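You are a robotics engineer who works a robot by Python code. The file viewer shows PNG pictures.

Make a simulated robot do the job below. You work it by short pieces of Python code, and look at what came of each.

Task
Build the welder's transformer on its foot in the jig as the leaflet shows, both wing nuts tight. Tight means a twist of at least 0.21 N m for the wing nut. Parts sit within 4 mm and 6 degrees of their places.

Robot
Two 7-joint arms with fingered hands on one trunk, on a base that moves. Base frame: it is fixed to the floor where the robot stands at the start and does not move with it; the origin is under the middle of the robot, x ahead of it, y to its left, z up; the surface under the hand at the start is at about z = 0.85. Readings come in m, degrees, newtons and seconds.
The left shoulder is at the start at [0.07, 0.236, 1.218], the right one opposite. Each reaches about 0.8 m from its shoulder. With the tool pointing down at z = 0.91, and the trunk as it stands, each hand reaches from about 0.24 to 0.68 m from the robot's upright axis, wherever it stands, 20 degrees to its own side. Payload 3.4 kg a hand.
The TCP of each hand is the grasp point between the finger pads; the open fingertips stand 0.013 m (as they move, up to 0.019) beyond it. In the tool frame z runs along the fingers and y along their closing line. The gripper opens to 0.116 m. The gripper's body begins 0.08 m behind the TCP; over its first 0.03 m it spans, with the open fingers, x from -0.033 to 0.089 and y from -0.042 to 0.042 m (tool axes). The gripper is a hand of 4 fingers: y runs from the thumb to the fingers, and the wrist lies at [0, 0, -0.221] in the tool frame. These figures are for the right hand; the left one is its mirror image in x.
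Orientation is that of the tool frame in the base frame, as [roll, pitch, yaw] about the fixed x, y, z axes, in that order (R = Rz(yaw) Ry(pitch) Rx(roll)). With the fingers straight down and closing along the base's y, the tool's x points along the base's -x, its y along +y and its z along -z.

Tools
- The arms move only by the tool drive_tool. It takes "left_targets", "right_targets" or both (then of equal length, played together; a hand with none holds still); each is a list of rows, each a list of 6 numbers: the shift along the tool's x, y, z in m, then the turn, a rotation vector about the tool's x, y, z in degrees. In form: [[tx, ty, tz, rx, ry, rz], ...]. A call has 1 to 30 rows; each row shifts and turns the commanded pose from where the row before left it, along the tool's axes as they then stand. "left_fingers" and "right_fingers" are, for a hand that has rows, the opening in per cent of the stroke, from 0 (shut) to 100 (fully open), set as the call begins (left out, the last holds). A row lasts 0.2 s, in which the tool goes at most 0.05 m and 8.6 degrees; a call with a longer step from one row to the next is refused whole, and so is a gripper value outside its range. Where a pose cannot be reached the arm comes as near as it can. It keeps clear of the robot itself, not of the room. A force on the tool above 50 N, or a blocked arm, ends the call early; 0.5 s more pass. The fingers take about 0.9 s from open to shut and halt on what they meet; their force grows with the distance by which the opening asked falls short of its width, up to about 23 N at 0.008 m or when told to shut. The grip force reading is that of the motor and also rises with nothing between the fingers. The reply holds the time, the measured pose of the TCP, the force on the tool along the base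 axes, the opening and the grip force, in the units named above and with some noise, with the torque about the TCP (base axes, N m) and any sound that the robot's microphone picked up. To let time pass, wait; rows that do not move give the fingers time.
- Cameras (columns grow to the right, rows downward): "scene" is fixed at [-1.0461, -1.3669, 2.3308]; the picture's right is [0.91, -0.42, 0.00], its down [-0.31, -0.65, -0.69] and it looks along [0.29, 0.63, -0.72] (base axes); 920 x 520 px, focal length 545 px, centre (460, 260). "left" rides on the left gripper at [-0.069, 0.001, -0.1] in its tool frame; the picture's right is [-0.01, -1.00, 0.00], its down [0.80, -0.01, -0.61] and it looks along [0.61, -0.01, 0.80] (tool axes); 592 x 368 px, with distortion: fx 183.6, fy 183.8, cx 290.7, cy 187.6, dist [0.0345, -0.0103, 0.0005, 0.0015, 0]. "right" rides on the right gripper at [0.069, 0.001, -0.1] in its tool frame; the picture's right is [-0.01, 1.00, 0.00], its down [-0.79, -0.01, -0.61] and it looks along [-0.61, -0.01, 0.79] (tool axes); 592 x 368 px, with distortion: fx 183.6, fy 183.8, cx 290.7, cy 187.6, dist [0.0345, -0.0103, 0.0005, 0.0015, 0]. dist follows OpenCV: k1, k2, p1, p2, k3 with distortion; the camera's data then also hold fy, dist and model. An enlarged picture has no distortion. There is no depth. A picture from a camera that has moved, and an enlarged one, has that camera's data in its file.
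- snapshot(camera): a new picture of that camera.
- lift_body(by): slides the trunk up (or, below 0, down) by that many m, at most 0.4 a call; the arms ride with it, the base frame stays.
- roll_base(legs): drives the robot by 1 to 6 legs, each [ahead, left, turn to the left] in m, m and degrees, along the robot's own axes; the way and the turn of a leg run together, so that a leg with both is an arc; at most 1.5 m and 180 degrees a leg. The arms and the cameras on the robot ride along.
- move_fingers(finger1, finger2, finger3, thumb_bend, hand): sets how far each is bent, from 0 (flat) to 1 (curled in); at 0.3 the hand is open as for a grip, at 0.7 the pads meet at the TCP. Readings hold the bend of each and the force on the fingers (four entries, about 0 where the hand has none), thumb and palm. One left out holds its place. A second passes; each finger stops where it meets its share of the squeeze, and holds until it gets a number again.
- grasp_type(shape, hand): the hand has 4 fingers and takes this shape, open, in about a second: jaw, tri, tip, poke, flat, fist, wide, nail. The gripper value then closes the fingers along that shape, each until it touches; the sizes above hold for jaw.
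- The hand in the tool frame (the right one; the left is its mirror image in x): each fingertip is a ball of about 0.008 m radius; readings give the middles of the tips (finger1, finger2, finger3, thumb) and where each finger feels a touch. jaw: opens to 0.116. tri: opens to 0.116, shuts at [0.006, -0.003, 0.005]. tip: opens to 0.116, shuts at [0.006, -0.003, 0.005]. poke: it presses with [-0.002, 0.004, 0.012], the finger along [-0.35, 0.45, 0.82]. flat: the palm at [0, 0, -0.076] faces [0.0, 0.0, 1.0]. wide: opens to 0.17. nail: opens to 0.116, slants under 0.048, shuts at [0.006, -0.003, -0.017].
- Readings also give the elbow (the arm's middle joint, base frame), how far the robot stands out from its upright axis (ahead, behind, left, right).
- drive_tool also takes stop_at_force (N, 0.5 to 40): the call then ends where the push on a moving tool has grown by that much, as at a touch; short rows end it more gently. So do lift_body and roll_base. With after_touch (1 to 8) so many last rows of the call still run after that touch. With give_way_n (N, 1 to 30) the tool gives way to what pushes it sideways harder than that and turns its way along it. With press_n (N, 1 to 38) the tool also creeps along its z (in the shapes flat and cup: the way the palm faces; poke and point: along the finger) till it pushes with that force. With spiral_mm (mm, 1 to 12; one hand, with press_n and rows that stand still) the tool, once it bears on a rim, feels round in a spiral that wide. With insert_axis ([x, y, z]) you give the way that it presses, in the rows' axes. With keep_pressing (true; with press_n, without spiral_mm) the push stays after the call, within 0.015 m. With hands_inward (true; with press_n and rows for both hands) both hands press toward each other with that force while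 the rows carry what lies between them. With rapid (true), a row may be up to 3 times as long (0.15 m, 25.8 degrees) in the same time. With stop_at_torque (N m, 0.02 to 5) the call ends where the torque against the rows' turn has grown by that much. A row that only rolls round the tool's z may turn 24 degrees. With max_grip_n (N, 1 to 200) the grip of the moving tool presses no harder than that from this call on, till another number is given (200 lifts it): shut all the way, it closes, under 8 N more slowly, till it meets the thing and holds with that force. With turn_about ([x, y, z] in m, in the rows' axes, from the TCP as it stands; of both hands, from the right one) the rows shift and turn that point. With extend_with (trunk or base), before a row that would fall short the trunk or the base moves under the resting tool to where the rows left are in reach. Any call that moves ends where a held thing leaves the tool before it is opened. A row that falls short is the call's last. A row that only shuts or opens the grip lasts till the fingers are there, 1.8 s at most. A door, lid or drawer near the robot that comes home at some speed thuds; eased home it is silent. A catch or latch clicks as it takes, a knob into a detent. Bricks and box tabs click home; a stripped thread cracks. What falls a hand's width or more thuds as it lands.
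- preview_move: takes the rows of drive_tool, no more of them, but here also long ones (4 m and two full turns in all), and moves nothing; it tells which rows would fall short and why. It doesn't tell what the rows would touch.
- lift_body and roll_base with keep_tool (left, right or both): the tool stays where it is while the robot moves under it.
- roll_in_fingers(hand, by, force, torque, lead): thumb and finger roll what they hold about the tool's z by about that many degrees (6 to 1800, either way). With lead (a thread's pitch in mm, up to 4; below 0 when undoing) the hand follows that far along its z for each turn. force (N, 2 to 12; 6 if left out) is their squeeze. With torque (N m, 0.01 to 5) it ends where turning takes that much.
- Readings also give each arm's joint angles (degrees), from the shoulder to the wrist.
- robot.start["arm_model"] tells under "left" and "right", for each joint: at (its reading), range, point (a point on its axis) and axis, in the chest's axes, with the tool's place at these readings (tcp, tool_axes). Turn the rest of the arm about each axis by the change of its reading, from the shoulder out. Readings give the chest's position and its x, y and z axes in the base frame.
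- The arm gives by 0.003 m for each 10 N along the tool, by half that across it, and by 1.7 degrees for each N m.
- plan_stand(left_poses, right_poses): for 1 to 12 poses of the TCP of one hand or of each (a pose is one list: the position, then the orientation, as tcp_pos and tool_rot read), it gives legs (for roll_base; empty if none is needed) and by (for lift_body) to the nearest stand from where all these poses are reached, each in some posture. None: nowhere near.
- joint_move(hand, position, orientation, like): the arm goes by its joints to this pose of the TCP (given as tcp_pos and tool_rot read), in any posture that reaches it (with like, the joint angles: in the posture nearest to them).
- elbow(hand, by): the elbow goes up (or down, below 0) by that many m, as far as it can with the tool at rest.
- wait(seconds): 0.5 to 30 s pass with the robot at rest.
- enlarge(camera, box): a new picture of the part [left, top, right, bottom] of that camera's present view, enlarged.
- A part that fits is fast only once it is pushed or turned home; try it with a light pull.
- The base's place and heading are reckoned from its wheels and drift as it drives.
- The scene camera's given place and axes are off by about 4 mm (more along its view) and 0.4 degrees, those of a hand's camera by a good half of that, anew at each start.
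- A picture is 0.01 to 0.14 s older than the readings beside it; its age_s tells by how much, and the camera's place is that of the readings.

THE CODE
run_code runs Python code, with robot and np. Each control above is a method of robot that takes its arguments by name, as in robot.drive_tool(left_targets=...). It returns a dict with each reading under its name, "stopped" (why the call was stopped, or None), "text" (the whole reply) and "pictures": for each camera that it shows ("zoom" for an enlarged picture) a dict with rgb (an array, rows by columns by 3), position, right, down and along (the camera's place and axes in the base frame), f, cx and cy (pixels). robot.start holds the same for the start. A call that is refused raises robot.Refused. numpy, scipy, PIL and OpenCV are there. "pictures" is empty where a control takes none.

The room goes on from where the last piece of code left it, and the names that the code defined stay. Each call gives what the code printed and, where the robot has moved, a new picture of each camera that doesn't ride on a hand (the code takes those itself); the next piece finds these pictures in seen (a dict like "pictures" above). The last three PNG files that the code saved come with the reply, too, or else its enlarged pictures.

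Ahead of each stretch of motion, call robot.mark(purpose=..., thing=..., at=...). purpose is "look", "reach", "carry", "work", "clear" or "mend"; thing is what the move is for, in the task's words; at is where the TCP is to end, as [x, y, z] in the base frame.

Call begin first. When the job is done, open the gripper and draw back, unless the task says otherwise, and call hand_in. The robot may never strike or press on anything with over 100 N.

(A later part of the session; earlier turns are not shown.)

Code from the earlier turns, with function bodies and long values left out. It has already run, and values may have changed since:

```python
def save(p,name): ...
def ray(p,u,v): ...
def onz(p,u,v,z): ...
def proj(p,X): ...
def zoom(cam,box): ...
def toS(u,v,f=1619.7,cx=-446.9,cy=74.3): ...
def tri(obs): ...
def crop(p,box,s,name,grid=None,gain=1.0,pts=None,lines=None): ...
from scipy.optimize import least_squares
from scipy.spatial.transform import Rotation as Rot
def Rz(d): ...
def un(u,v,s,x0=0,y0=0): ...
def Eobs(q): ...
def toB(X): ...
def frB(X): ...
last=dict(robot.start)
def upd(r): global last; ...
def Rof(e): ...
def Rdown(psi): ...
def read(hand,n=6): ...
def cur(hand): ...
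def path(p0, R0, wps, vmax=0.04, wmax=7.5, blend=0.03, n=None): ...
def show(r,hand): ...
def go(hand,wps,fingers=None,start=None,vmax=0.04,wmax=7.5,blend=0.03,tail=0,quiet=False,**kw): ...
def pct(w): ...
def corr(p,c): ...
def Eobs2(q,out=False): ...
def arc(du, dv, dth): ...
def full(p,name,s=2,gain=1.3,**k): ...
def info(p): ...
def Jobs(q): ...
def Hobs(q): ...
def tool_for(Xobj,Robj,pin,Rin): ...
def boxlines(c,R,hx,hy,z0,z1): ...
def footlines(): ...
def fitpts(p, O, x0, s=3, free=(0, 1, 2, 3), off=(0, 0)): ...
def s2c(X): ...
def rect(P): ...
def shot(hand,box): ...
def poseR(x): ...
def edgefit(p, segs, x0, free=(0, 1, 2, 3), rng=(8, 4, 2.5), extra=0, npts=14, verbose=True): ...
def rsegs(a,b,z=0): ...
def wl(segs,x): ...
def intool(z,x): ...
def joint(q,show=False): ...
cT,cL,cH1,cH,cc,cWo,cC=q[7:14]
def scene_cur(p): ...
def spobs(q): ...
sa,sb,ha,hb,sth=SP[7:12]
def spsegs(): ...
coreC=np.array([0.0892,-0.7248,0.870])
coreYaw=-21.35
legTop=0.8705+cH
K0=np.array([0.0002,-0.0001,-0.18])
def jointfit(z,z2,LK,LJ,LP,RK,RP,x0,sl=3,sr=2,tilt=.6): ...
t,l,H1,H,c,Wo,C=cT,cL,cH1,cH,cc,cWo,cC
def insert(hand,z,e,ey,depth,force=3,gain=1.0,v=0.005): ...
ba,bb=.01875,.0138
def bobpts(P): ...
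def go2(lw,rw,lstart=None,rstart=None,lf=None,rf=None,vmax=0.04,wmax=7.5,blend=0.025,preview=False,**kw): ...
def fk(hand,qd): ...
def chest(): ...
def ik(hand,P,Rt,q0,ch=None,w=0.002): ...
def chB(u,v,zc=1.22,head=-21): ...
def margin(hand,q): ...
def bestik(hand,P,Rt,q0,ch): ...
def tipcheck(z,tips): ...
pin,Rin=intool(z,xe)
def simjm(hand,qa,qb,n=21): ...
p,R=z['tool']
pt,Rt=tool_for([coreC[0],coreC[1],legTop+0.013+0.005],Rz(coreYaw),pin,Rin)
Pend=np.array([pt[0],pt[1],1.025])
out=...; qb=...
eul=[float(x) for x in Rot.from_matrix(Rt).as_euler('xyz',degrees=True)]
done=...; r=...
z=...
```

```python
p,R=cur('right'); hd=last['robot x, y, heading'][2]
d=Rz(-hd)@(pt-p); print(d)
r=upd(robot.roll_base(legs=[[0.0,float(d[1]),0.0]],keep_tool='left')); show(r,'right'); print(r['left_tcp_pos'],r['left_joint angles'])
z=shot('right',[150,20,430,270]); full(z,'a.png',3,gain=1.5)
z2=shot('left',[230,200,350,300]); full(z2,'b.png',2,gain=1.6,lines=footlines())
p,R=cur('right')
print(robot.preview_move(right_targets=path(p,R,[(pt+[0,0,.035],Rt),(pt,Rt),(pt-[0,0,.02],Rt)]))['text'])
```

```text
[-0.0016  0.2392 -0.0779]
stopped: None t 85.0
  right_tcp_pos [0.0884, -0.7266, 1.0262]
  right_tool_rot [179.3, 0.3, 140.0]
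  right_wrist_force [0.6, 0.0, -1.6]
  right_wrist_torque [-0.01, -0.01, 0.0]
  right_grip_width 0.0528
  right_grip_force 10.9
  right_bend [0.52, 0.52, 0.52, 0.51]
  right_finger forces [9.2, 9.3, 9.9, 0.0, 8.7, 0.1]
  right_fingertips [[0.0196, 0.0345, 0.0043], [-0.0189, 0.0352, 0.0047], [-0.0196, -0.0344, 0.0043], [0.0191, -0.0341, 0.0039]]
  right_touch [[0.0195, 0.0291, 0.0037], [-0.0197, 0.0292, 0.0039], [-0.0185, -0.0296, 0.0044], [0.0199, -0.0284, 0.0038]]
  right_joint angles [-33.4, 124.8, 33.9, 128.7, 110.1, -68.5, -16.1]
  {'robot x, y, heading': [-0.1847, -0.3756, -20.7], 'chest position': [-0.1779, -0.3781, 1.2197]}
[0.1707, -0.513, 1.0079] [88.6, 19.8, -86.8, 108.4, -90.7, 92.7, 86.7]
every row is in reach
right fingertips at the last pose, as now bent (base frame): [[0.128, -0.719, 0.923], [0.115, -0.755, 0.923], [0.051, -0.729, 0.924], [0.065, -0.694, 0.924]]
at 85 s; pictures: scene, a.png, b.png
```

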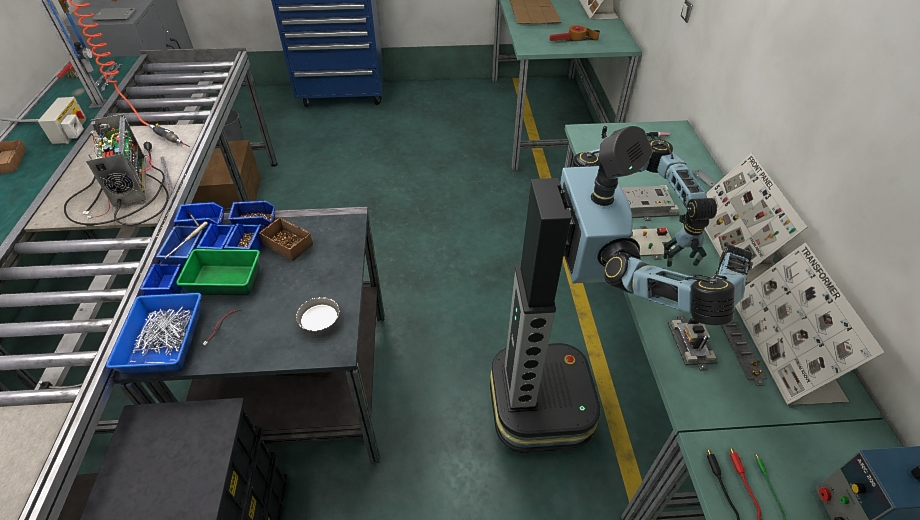

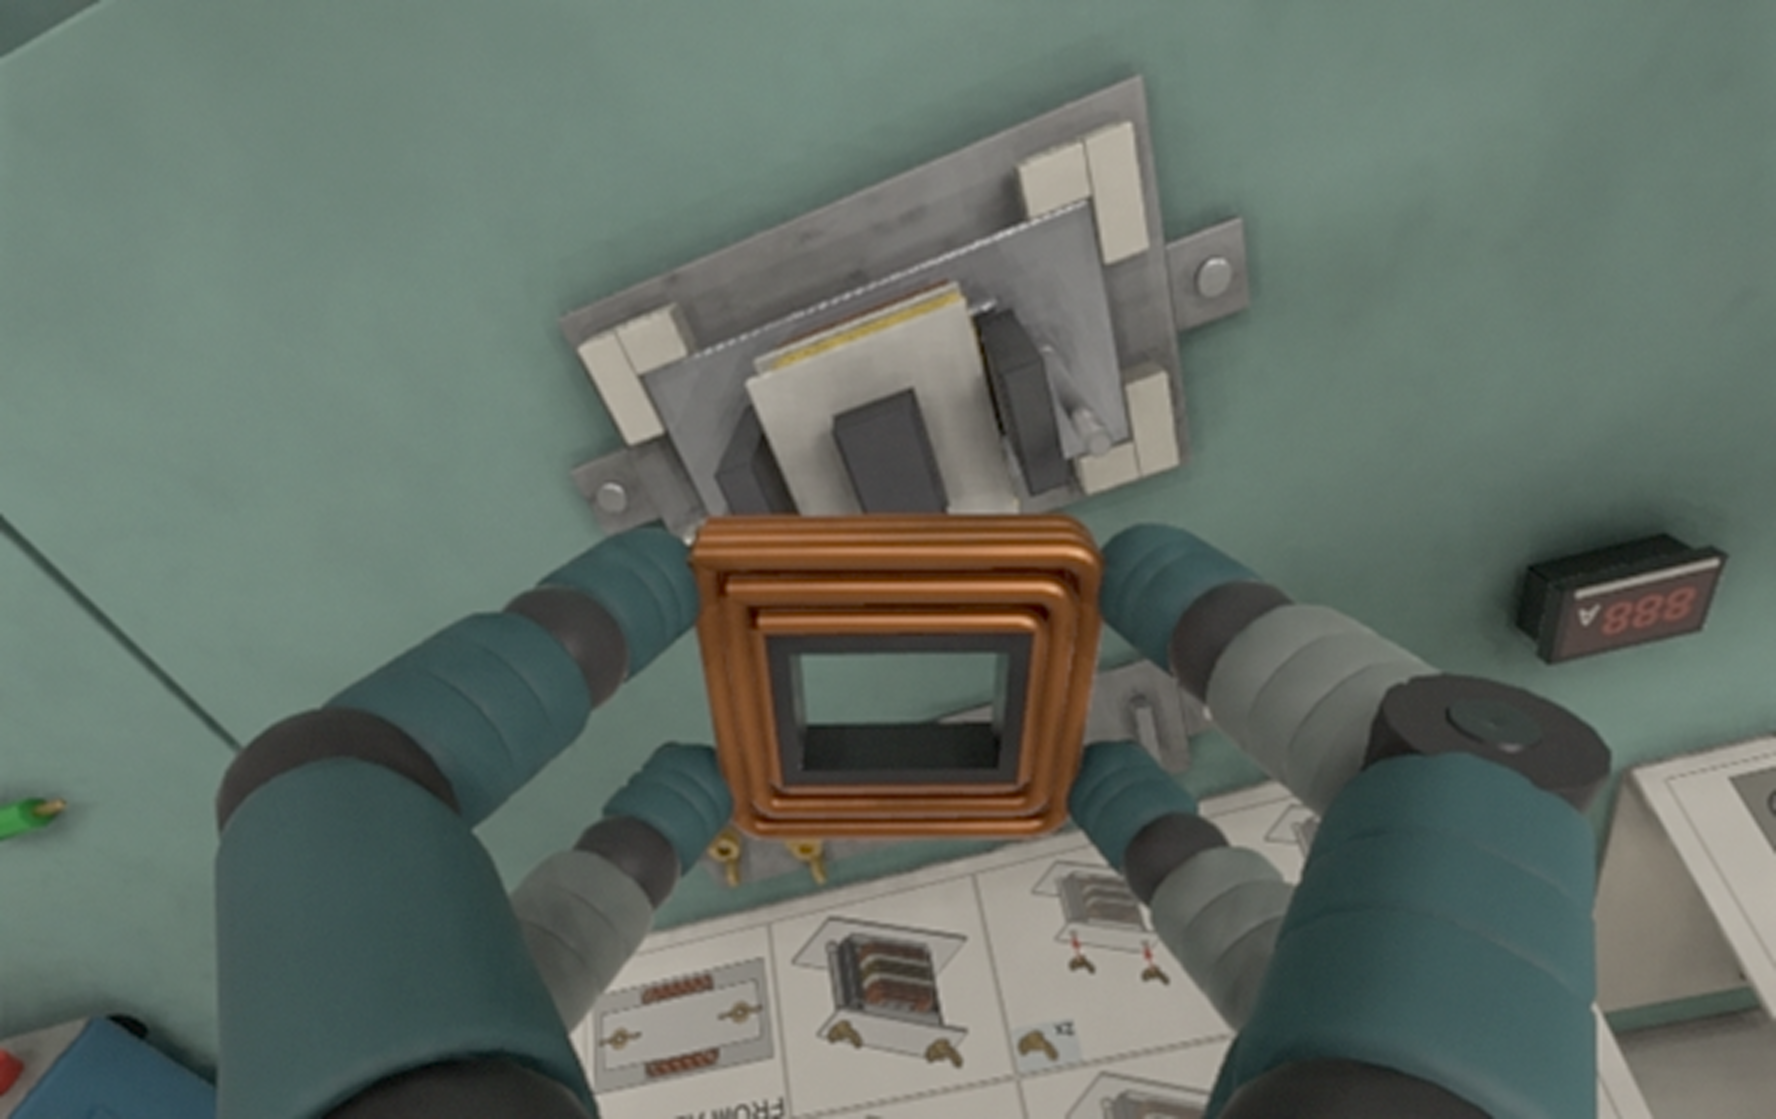

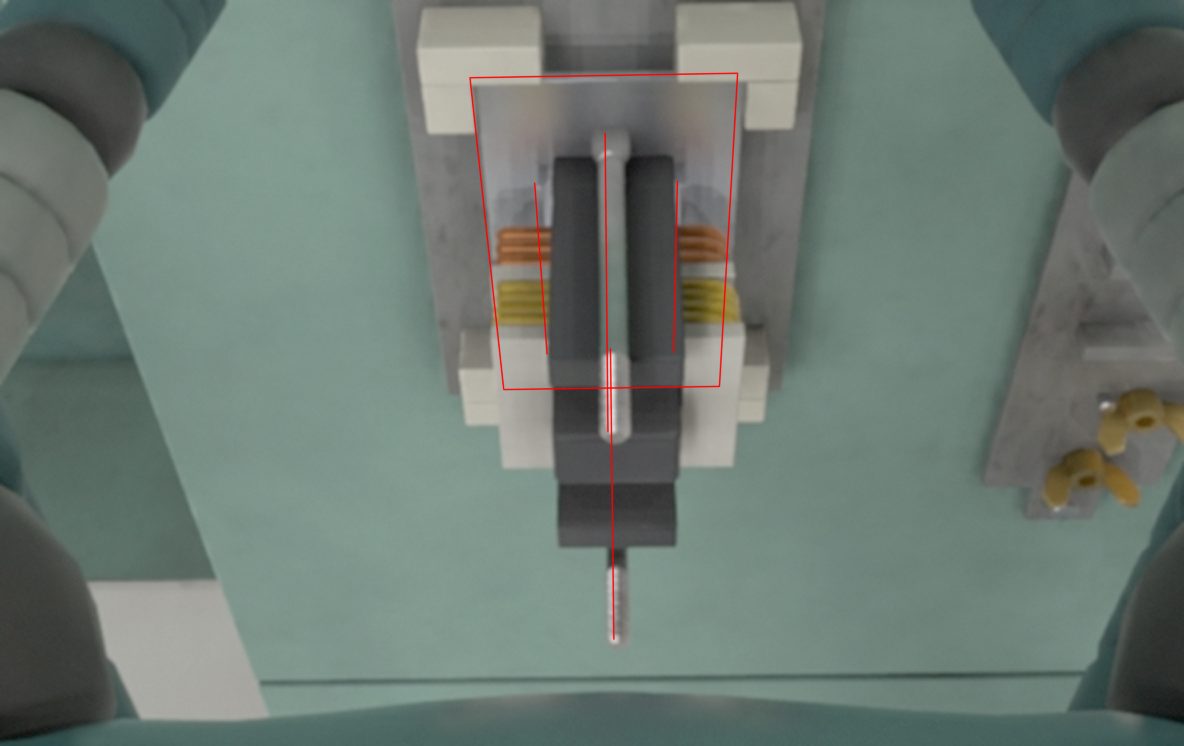

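```python
jx=fitpts(z,[((-Pa,Pb,Pz),1141,76),((-Pa,-Pb,Pz),558,319),((-Ba,Bb,Bz),1132,123),((-Ba,-Bb,Bz),578,349),((Ba,Bb,Bz),1179,464),((-Bi,Bb,Bz),1148,251),((-Bi,-Bb,Bz),628,446),((-Ba,Bs,Bz),1017,168),((-Ba,-Bs,Bz),670,309),((0,Sb,Sz),1098,442)],[.089,-.7248,.85,-21.2])
pt,Rt=tool_for([jx[0],jx[1],jx[2]+Fz+cH+0.013+0.005],Rz(jx[3]-.25),pin,Rin)
r=go('right',[(pt+[0,0,0.035],Rt),(pt,Rt)],start=z['tool'],vmax=0.02,blend=0.015)
z=shot('right',[200,60,380,250]); full(z,'a.png',3,gain=1.5)
z2=shot('left',[250,205,340,295]); full(z2,'b.png',3,gain=1.6)
z3=zoom('scene',[640,290,793,376]); crop(z3,(150,60,510,480),3,'c.png',gain=1.3)
```

```text
fit [  0.0875  -0.7267   0.8493 -21.3108   0.       0.    ] rms px 0.41 max 0.81
stopped: None t 88.8
  right_tcp_pos [0.0881, -0.7238, 0.9491]
  right_tool_rot [-179.9, -0.2, 68.4]
  right_wrist_force [0.0, 0.1, -1.6]
  right_wrist_torque [-0.02, 0.02, 0.0]
  right_grip_width 0.0528
  right_grip_force 10.8
  right_bend [0.52, 0.52, 0.52, 0.51]
  right_finger forces [9.4, 9.4, 9.9, 0.0, 8.7, 0.0]
  right_fingertips [[0.0196, 0.0345, 0.0043], [-0.0189, 0.0352, 0.0047], [-0.0196, -0.0344, 0.0043], [0.0191, -0.0341, 0.0039]]
  right_touch [[0.0189, 0.0292, 0.0042], [-0.0188, 0.0292, 0.0044], [-0.0195, -0.0291, 0.0042], [0.0196, -0.0291, 0.0036]]
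  right_joint angles [-42.1, 132.8, 26.1, 127.9, 102.7, -53.2, 59.4]
  {"right joints allow a turn about the tool's z of": [120.0, -230.0], 'robot x, y, heading': [-0.1848, -0.3756, -20.7], 'chest position': [-0.1776, -0.3776, 1.2201]}
at 89 s; pictures: scene, a.png, b.png, c.png
```

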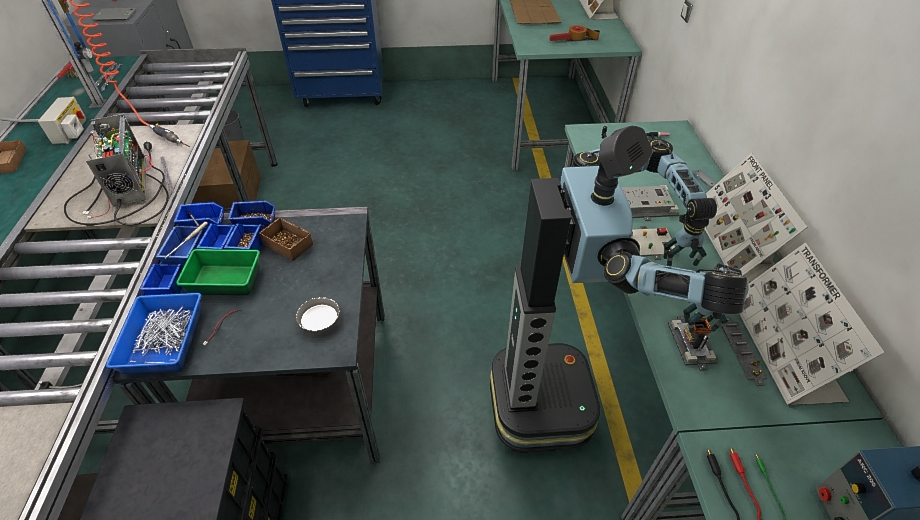

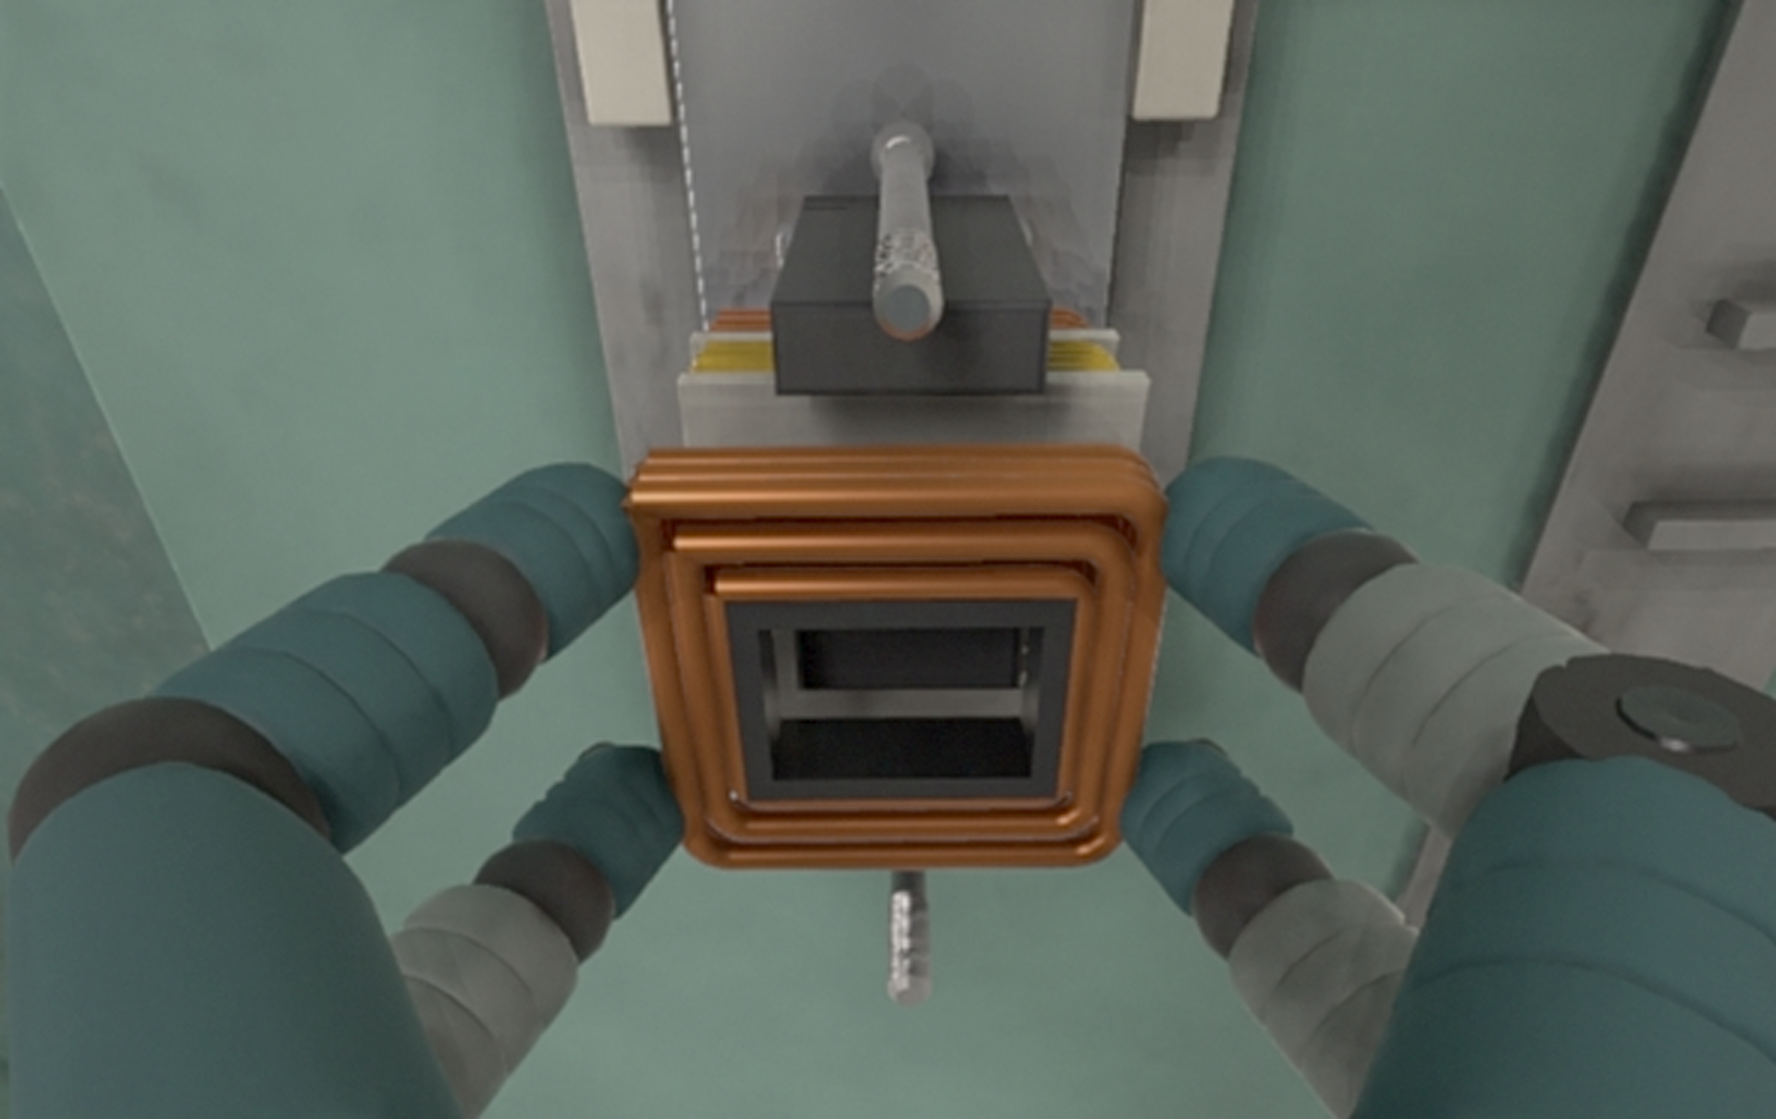

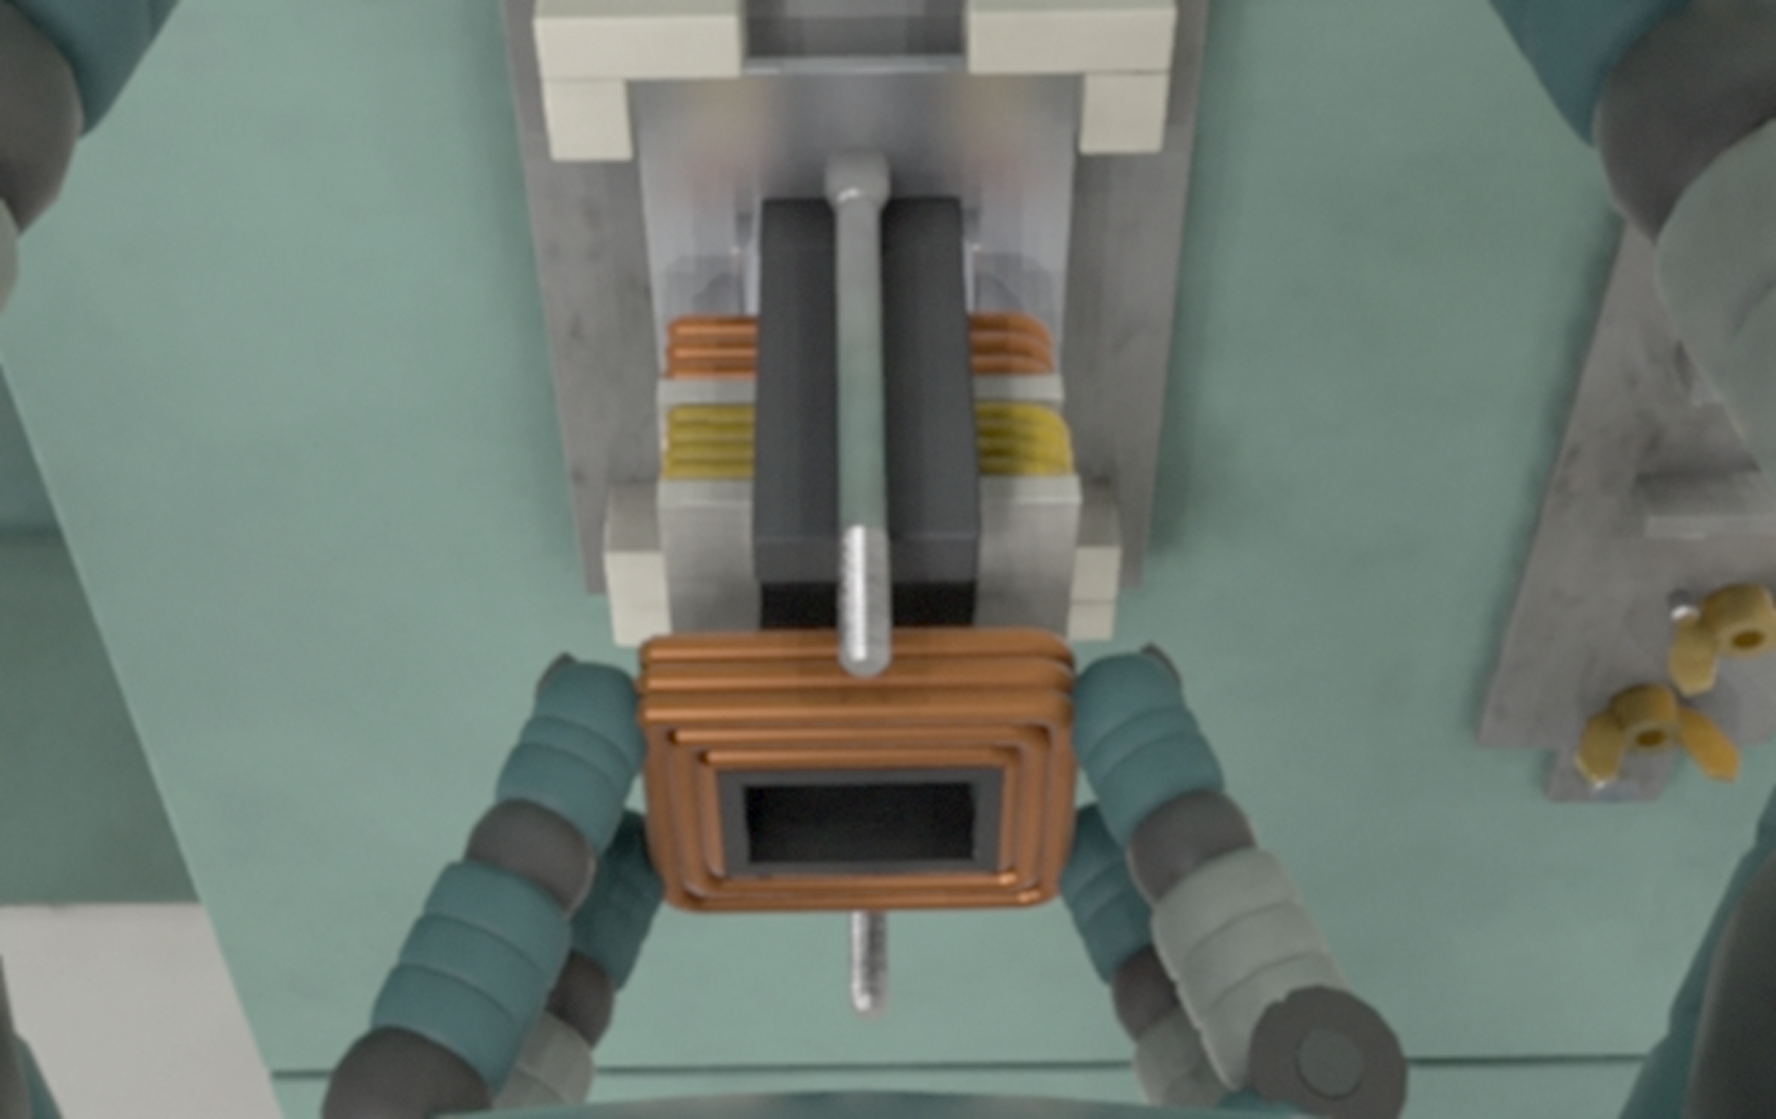

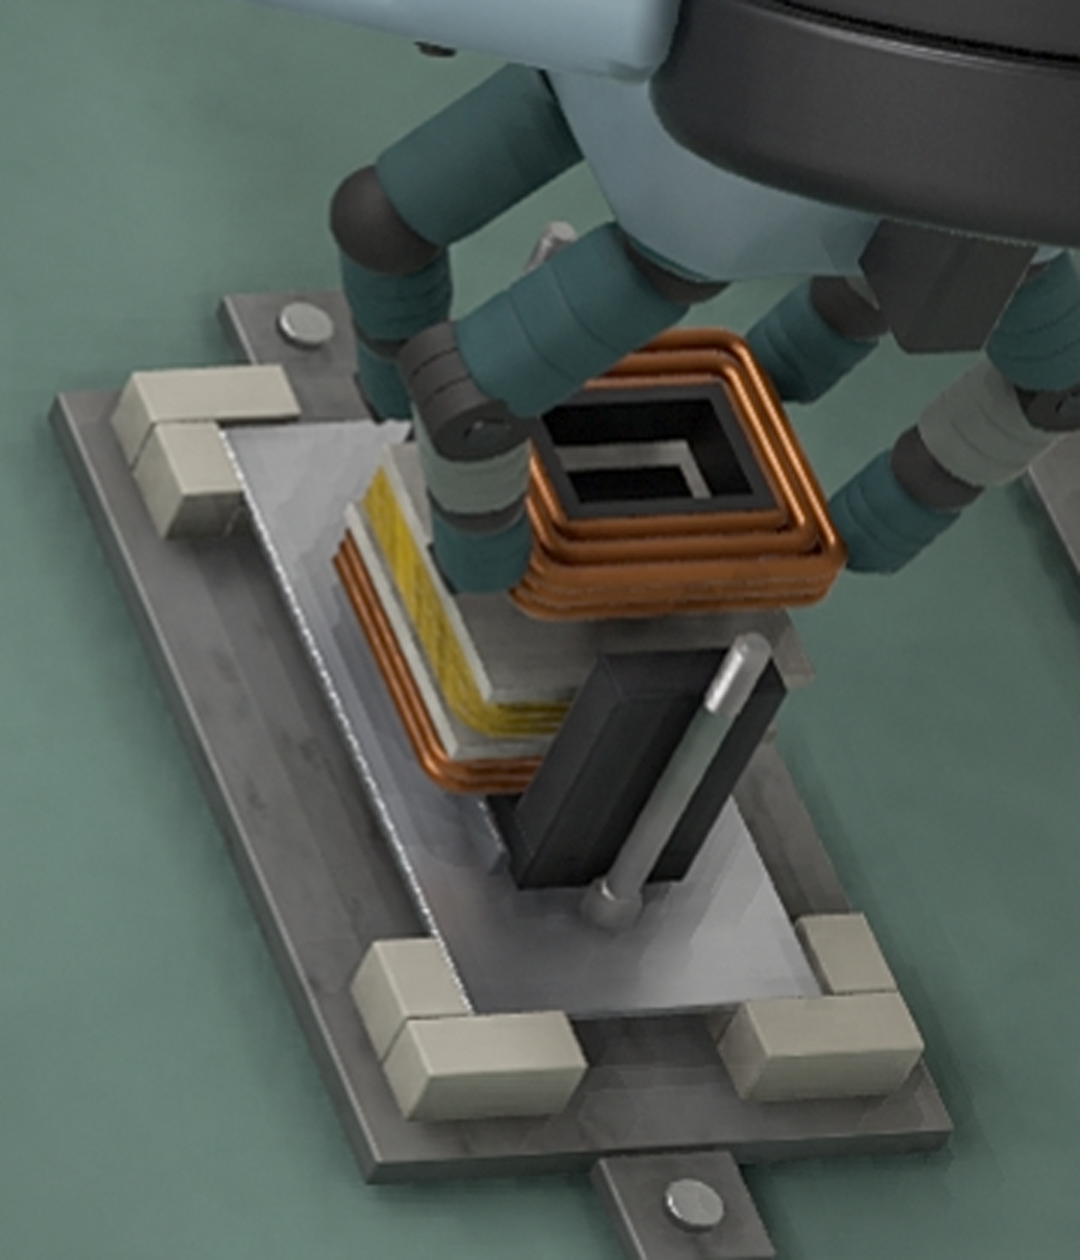

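```python
def mfit(views,x0,j0,tilt=.6,k0=None):
    # views: (pic,scale,off,Kpts,Jpts,Ppts); first view is the reference
    k0=K0 if k0 is None else k0;nv=len(views)
    def f(q):
        jx_=np.r_[q[0:4],0,0];k=q[4:7];cx=q[7:13];res=[]
        J=lambda X:poseR(jx_)@np.array(X)+jx_[:3];K=lambda X:J(Rz(k[2])@np.array(X)+[k[0],k[1],Fz]);P=lambda X:poseR(cx)@np.array(X)+cx[:3]
        for i,(pic,s_,off,LK,LJ,LP) in enumerate(views):
            if i:
                dr=q[7+6*i:13+6*i];pic=corr(pic,dr);far=np.linalg.norm(pic['position']-jx_[:3])>1
                res+=list(dr/(np.array([.03]*3+[.3]*3) if far else np.array([.003]*3+[.15]*3)))
            for T,O in((K,LK),(J,LJ),(P,LP)):
                for X,u,v in O: res+=list(proj(pic,T(X))[0]-un(u,v,s_,*off))
        return np.r_[res,cx[4:]/tilt,(k-k0)/[.0007,.0007,.7]]
    s=least_squares(f,np.r_[j0[:4],k0,np.r_[x0,0,0][:6],np.zeros(6*(nv-1))],x_scale='jac');q=s.x
    kc=Rz(q[3])@np.array([q[4],q[5],Fz])+q[:3];e=toB(q[7:10]-kc);ey=q[10]-q[3]-q[6]
    print('jig',q[:4],'core in jig',q[4:7],'\npart',q[7:13],'dr',q[13:],'rms %.2f max %.2f'%(s.fun.std(),np.abs(s.fun).max()));print('part-core',e,'yaw',ey,'| part-jig',toB(q[7:10]-q[:3]),q[10]-q[3])
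    return e,ey,q
V1=(z,3,(0,0),[((-t,l,H1),771,301),((t,l,H1),1052,299),((-t,l,0),805,196),((t,l,0),1009,196),((-t+c,Wo+c,H),779,394),((t-c,Wo+c,H),1044,391),((-t+c,-C+c,H),803,689),((t-c,-C+c,H),1016,688)],
    [((0,Sb,Sz),907,307),((0,-Sb,Sz),911,988),((-Ba,Bs,Bz),590,124),((Ba,Bs,Bz),1217,117)],
    bobpts([(725,601),(1078,599),(1056,797),(749,799)])+[((-ha,-hb,-.0125),779,719),((ha,-hb,-.0125),1020,718),((-ha,hb,0),757,630),((ha,hb,0),1043,627),((-ha,-hb,0),773,779),((ha,-hb,0),1031,777)])
V2=(z2,3,(0,0),[((-t,l,0),762,199),((t,l,0),960,197),((-t+c,Wo+c,H),759,584),((t-c,Wo+c,H),976,581)],
    [((0,Sb,Sz),864,665),((0,-Sb,Sz),869,1009),((-Ba,Bs,Bz),552,159),((Ba,Bs,Bz),1163,150),((-Ba,-Bb,Bz),615,644),((Ba,-Bb,Bz),1112,636),((-Ba,Bb,Bz),535,16),((Ba,Bb,Bz),1176,7)],
    bobpts([(718,771),(1005,767),(998,872),(724,877)])+[((-ha,hb,0),745,785),((ha,hb,0),974,782),((-ha,-hb,0),750,864),((ha,-hb,0),973,860)])
V3=(scene_cur(z3),3,(150,60),[((-t,-l,0),519,888),((t,-l,0),685,881)],
    [((-Pa,Pb,Pz),60,393),((-Pa,-Pb,Pz),380,1165),((Pa,-Pb,Pz),953,1128),((-Ba,Bb,Bz),132,373),((-Ba,-Bb,Bz),427,1076),((Ba,-Bb,Bz),923,1047),((0,-Sb,Sz),752,644),((0,Sb,Sz),560,232)],
    [((ba,bb,0),722,383),((ba,-bb,0),777,509),((-ba,-bb,0),568,518),((ha,hb,0),709,399),((ha,-hb,0),755,496),((-ha,-hb,0),581,504)])
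e,ey,q=mfit([V1],[jx[0],jx[1],.947,-21.3],jx)
e,ey,q=mfit([V1,V2,V3],[jx[0],jx[1],.947,-21.3],jx)
if np.abs(e[:2]).max()<.004:
    z0=z['tool'][0][2]
    r=insert('right',z,e,ey*.7,e[2]-0.058+0.004,force=4,gain=.95)
    z=shot('right',[200,70,380,240]); full(z,'a.png',2,gain=1.5); print(z['tool'][0],z0-z['tool'][0][2])
    z2=shot('left',[250,205,340,295]); full(z2,'b.png',2,gain=1.6)
```

```text
jig [  0.0887  -0.7254   0.8505 -21.3213] core in jig [ 0.0003 -0.0002 -0.3449] 
part [  0.0878  -0.7253   0.9476 -21.5441   0.1739   0.1853] dr [] rms 0.49 max 1.48
part-core [-0.0012 -0.0001  0.0766] yaw 0.1221190446131909 | part-jig [-0.0009 -0.0003  0.0971] -0.22273888672541275
jig [  0.0887  -0.7252   0.8507 -21.399 ] core in jig [ 0.0006 -0.0004  0.0446] 
part [  0.0878  -0.7254   0.9474 -21.6685   0.1473   0.3616] dr [-0.001  -0.0003 -0.0004  0.0198 -0.0039  0.0118  0.0047  0.0003  0.0011  0.1015 -0.0742  0.2366] rms 0.60 max 1.83
part-core [-0.0014 -0.0001  0.0763] yaw -0.31408710184406063 | part-jig [-0.0007 -0.0005  0.0967] -0.26949427253329716
stopped: stopped in row 6 (right hand): the force on the tool changed by as much as was asked; the commanded pose now lies on the row's line, as far along as the tool got t 90.6
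  right_tcp_pos [0.0889, -0.7252, 0.9289]
  right_tool_rot [-179.9, -0.2, 68.4]
  right_wrist_force [-0.2, -0.7, -0.3]
  right_wrist_torque [-0.06, -0.03, 0.01]
  right_grip_width 0.0528
  right_grip_force 11.1
  right_bend [0.52, 0.52, 0.52, 0.51]
  right_finger forces [9.5, 9.9, 10.5, 0.0, 9.0, 0.1]
  right_fingertips [[0.0196, 0.0345, 0.0043], [-0.0192, 0.0343, 0.0036], [-0.0196, -0.0344, 0.0043], [0.0191, -0.0341, 0.0039]]
  right_touch [[0.0191, 0.0292, 0.0038], [-0.0193, 0.0289, 0.0039], [-0.019, -0.029, 0.0038], [0.0186, -0.0286, 0.004]]
  right_joint angles [-45.4, 134.4, 25.7, 126.9, 100.3, -50.5, 61.0]
  {"right joints allow a turn about the tool's z of": [110.0, -230.0], 'robot x, y, heading': [-0.1848, -0.3756, -20.7], 'chest position': [-0.1777, -0.3776, 1.2201], 'stopped in row 6 (right hand)': "the force on the tool changed by as much as was asked; the commanded pose now lies on the row's line, as far along as the tool got"}
[ 0.0896 -0.7245  0.9299] 0.019311717021606833
at 91 s; pictures: scene, a.png, b.png
```

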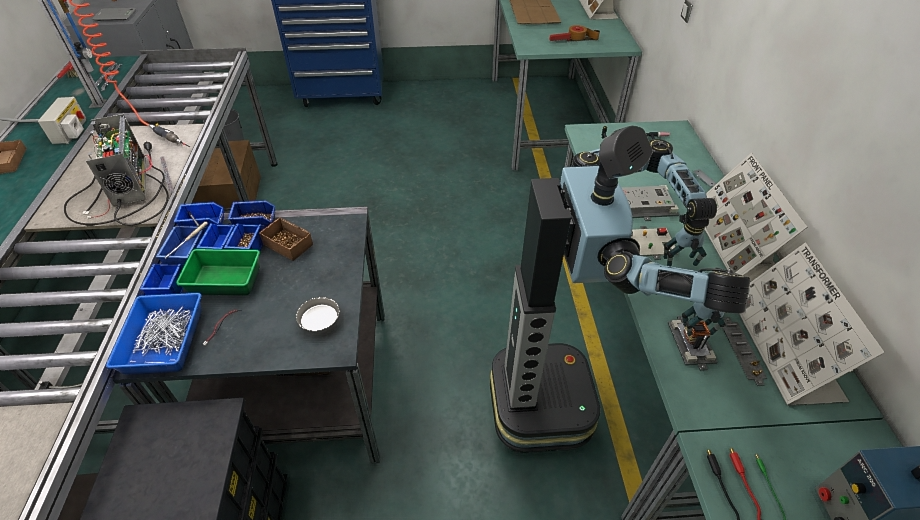

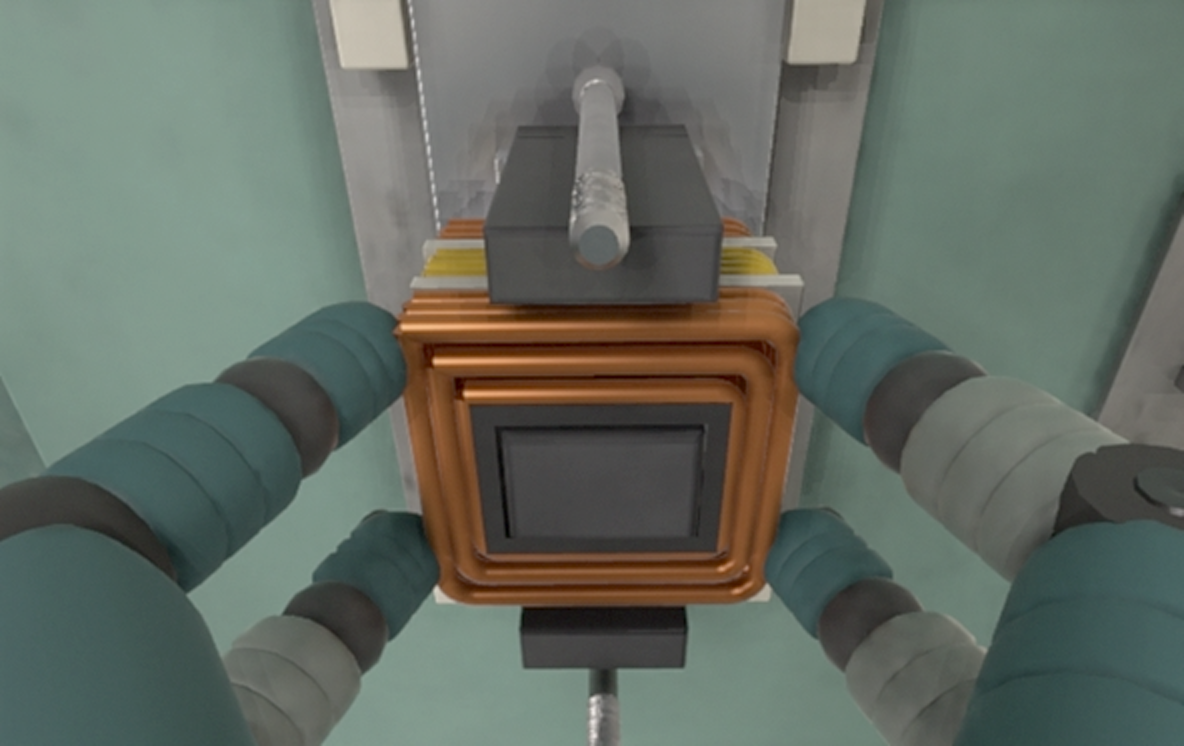

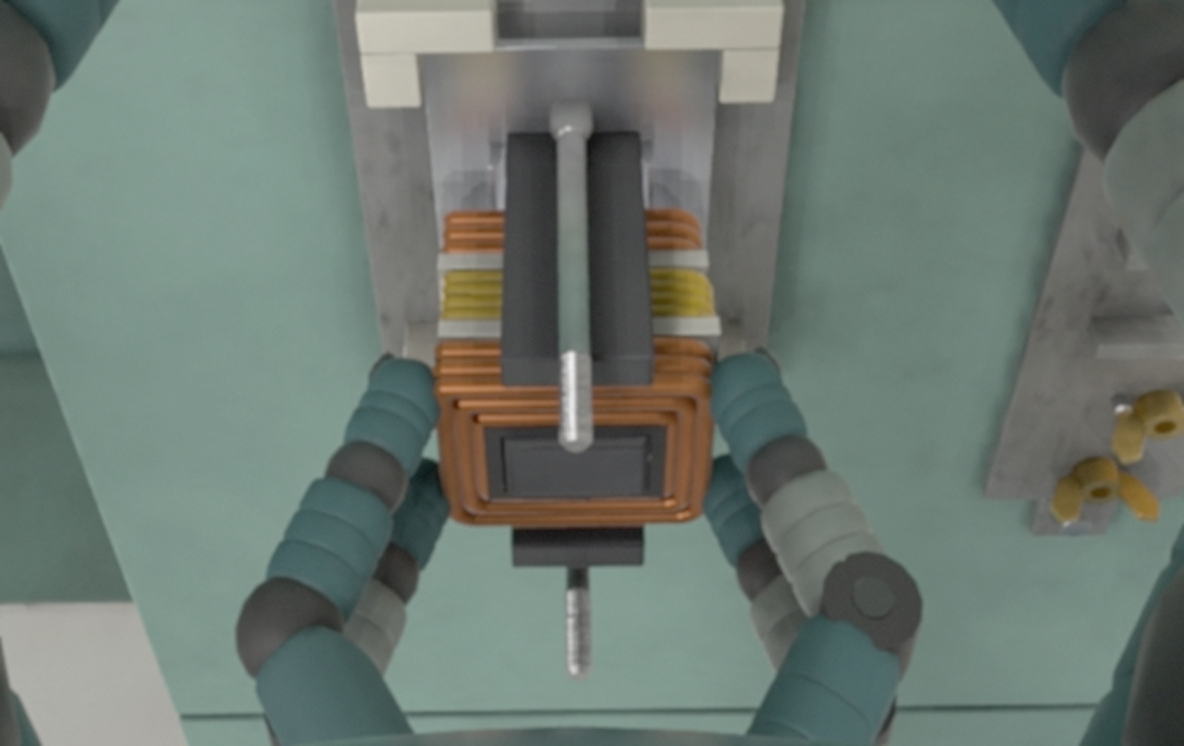

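```python
def rel(P):
    x,y,h=last['robot x, y, heading'];return Rz(h)@np.array(P,float)+[x,y,0]
p,R=z['tool']; hd=last['robot x, y, heading'][2]
robot.mark(purpose='clear',thing='second copper coil',at=[float(x) for x in p+[0,0,0.09]])
r=upd(robot.drive_tool(right_targets=[[0]*6],right_fingers=pct(0.072)))
lw=[(rel([0.43,0.25,1.01]),Rdown(hd-90+12))]
rw=[(p+[0,0,0.05],R),(p+frB([-0.005,-0.01,0.095]),R)]
r=go2(lw,rw,rstart=(p,R),lf=pct(0.058),vmax=0.04); show(r,'right')
gI=frB([0.626,0.087,0.864])
robot.mark(purpose='reach',thing='I core',at=[float(x) for x in gI])
P=rel([0.42,-0.12,1.02]); psi=hd+90-9
qb=ik('right',P,Rdown(psi),np.array([92,35,-90,107,95,-88,70.]))[0];out=simjm('right',np.array(last['right_joint angles']),qb,11);print(qb);print(out)
z3=zoom('scene',[640,290,793,376]); crop(z3,(150,60,510,480),3,'c.png',gain=1.3)
```

```text
stopped: None t 94.5
  right_tcp_pos [0.0802, -0.7329, 1.0259]
  right_tool_rot [-179.9, -0.2, 68.4]
  right_wrist_force [0.0, -0.4, -0.6]
  right_wrist_torque [0.0, 0.0, -0.01]
  right_grip_width 0.0709
  right_grip_force 0.1
  right_bend [0.45, 0.45, 0.45, 0.46]
  right_finger forces [0.0, 0.0, 0.1, 0.1, 0.1, 0.0]
  right_fingertips [[0.0192, 0.0442, 0.0046], [-0.0191, 0.0437, 0.0043], [-0.0189, -0.0442, 0.0054], [0.0194, -0.0442, 0.004]]
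  right_joint angles [-28.3, 126.3, 27.7, 129.5, 112.2, -66.2, 53.1]
  {"left joints allow a turn about the tool's z of": [230.0, -100.0], "right joints allow a turn about the tool's z of": [130.0, -230.0], 'robot x, y, heading': [-0.1848, -0.3756, -20.7], 'chest position': [-0.1776, -0.3762, 1.2196]}
[ 94.2  42.8 -90.7 113.7  93.7 -90.6  79.8]
[[ 0.3353 -0.6523  1.0269  0.      0.1422 -0.8604  1.3605]
 [ 0.3458 -0.6987  1.0389  3.6102  0.1019 -0.886   1.3428]
 [ 0.348  -0.7263  1.04    7.7663  0.0729 -0.9052  1.3122]
 [ 0.3493 -0.7327  1.0323 12.7116  0.059  -0.9174  1.2739]
 [ 0.3534 -0.7189  1.0214 17.7954  0.0619 -0.9221  1.2342]
 [ 0.3602 -0.6888  1.0123 22.0045  0.0809 -0.9193  1.1997]
 [ 0.3672 -0.6486  1.008  24.2588  0.1126 -0.9093  1.176 ]
 [ 0.3719 -0.606   1.0084 23.6139  0.1521 -0.8927  1.1672]
 [ 0.3738 -0.5687  1.0112 19.435   0.1933 -0.8704  1.175 ]
 [ 0.3758 -0.5434  1.0147 11.504   0.2301 -0.8433  1.1989]
 [ 0.3827 -0.5345  1.02    0.      0.2573 -0.8126  1.2362]]
at 94 s; pictures: scene, c.png
```

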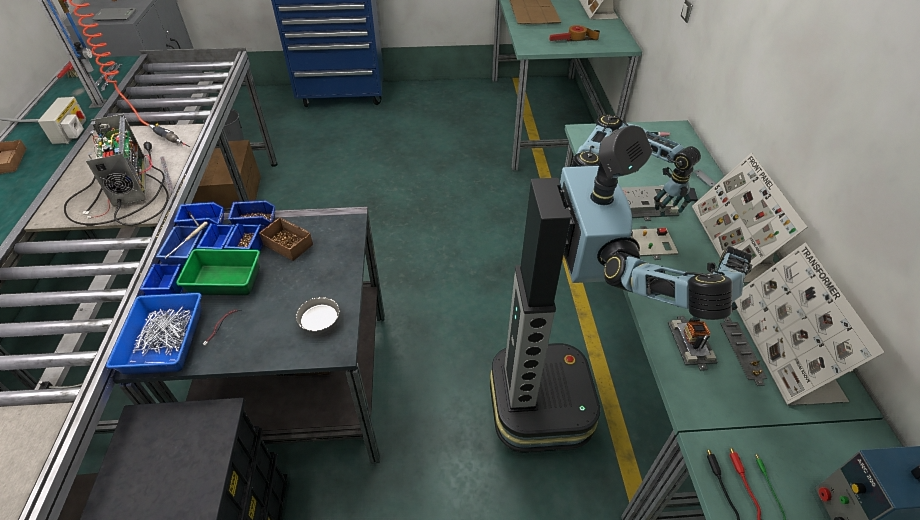

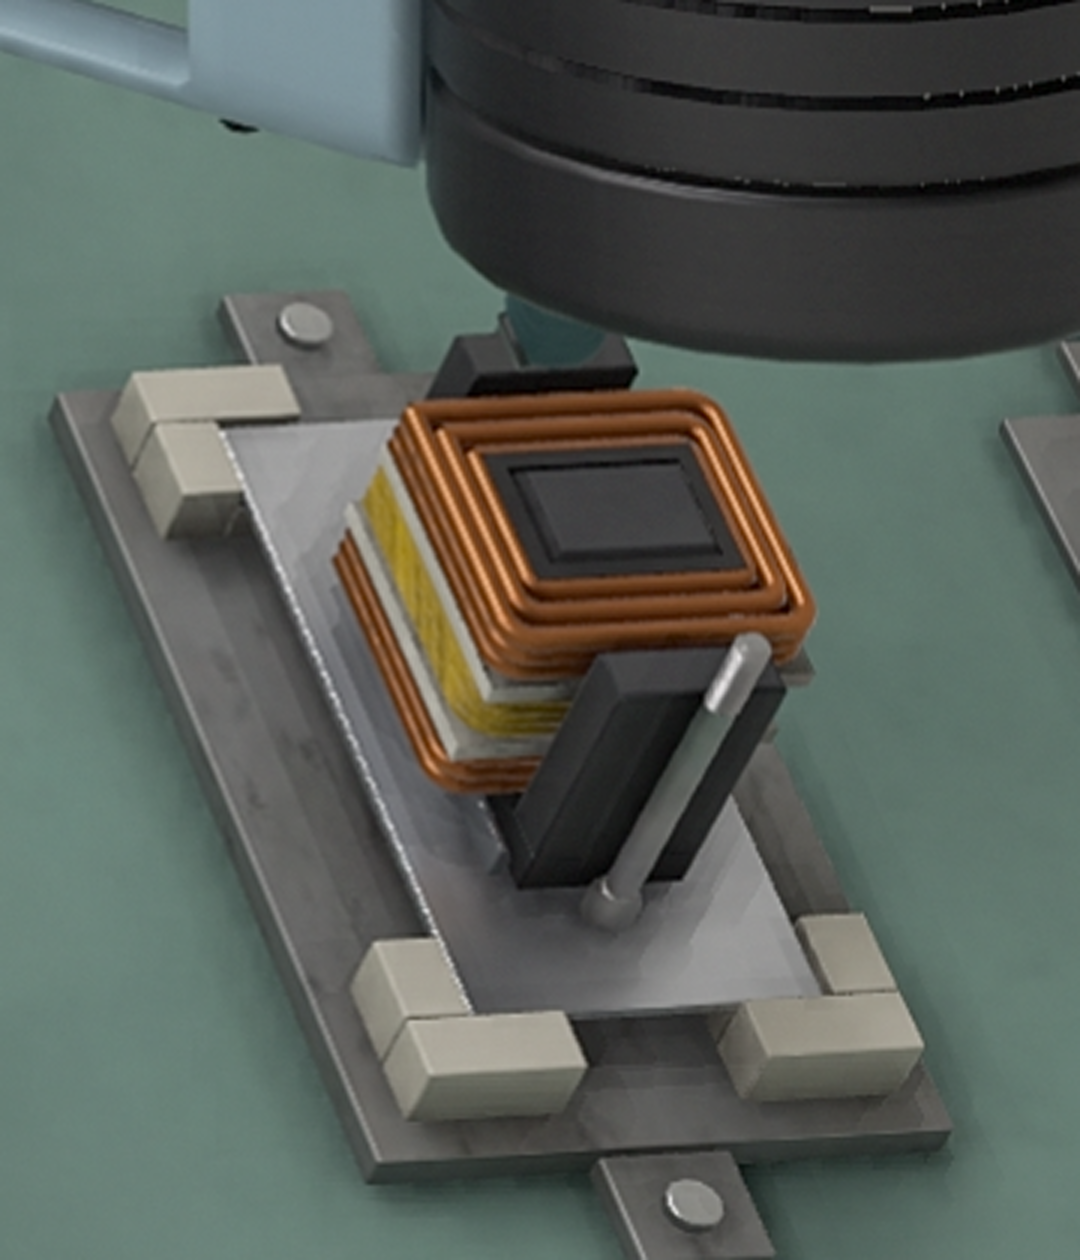

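```python
try:
    r=upd(robot.joint_move(hand='right',position=[float(x) for x in P],orientation=[180.,0.,float(psi)],like=[float(x) for x in qb])); show(r,'right'); print(r['right_elbow'])
except robot.Refused as ex: print('refused',ex)
zK2=zoom('scene',[630,150,783,236]); full(zK2,'c.png',2,gain=1.3)
```

```text
stopped: None t 97.9
  right_tcp_pos [0.1664, -0.6356, 1.0203]
  right_tool_rot [179.8, 0.1, 60.2]
  right_wrist_force [-0.4, 0.2, -0.2]
  right_wrist_torque [-0.01, -0.03, -0.02]
  right_grip_width 0.0709
  right_grip_force 0.1
  right_bend [0.45, 0.45, 0.45, 0.46]
  right_finger forces [0.0, 0.0, 0.0, 0.0, 0.0, 0.0]
  right_fingertips [[0.0192, 0.0442, 0.0046], [-0.0191, 0.0437, 0.0043], [-0.0189, -0.0442, 0.0054], [0.0194, -0.0442, 0.004]]
  right_joint angles [89.7, 42.5, -87.2, 114.4, 90.6, -92.4, 80.9]
  {'robot x, y, heading': [-0.1848, -0.3756, -20.7], 'chest position': [-0.1763, -0.3769, 1.2273]}
[-0.0523, -0.8561, 1.2314]
at 98 s; pictures: scene, c.png
```

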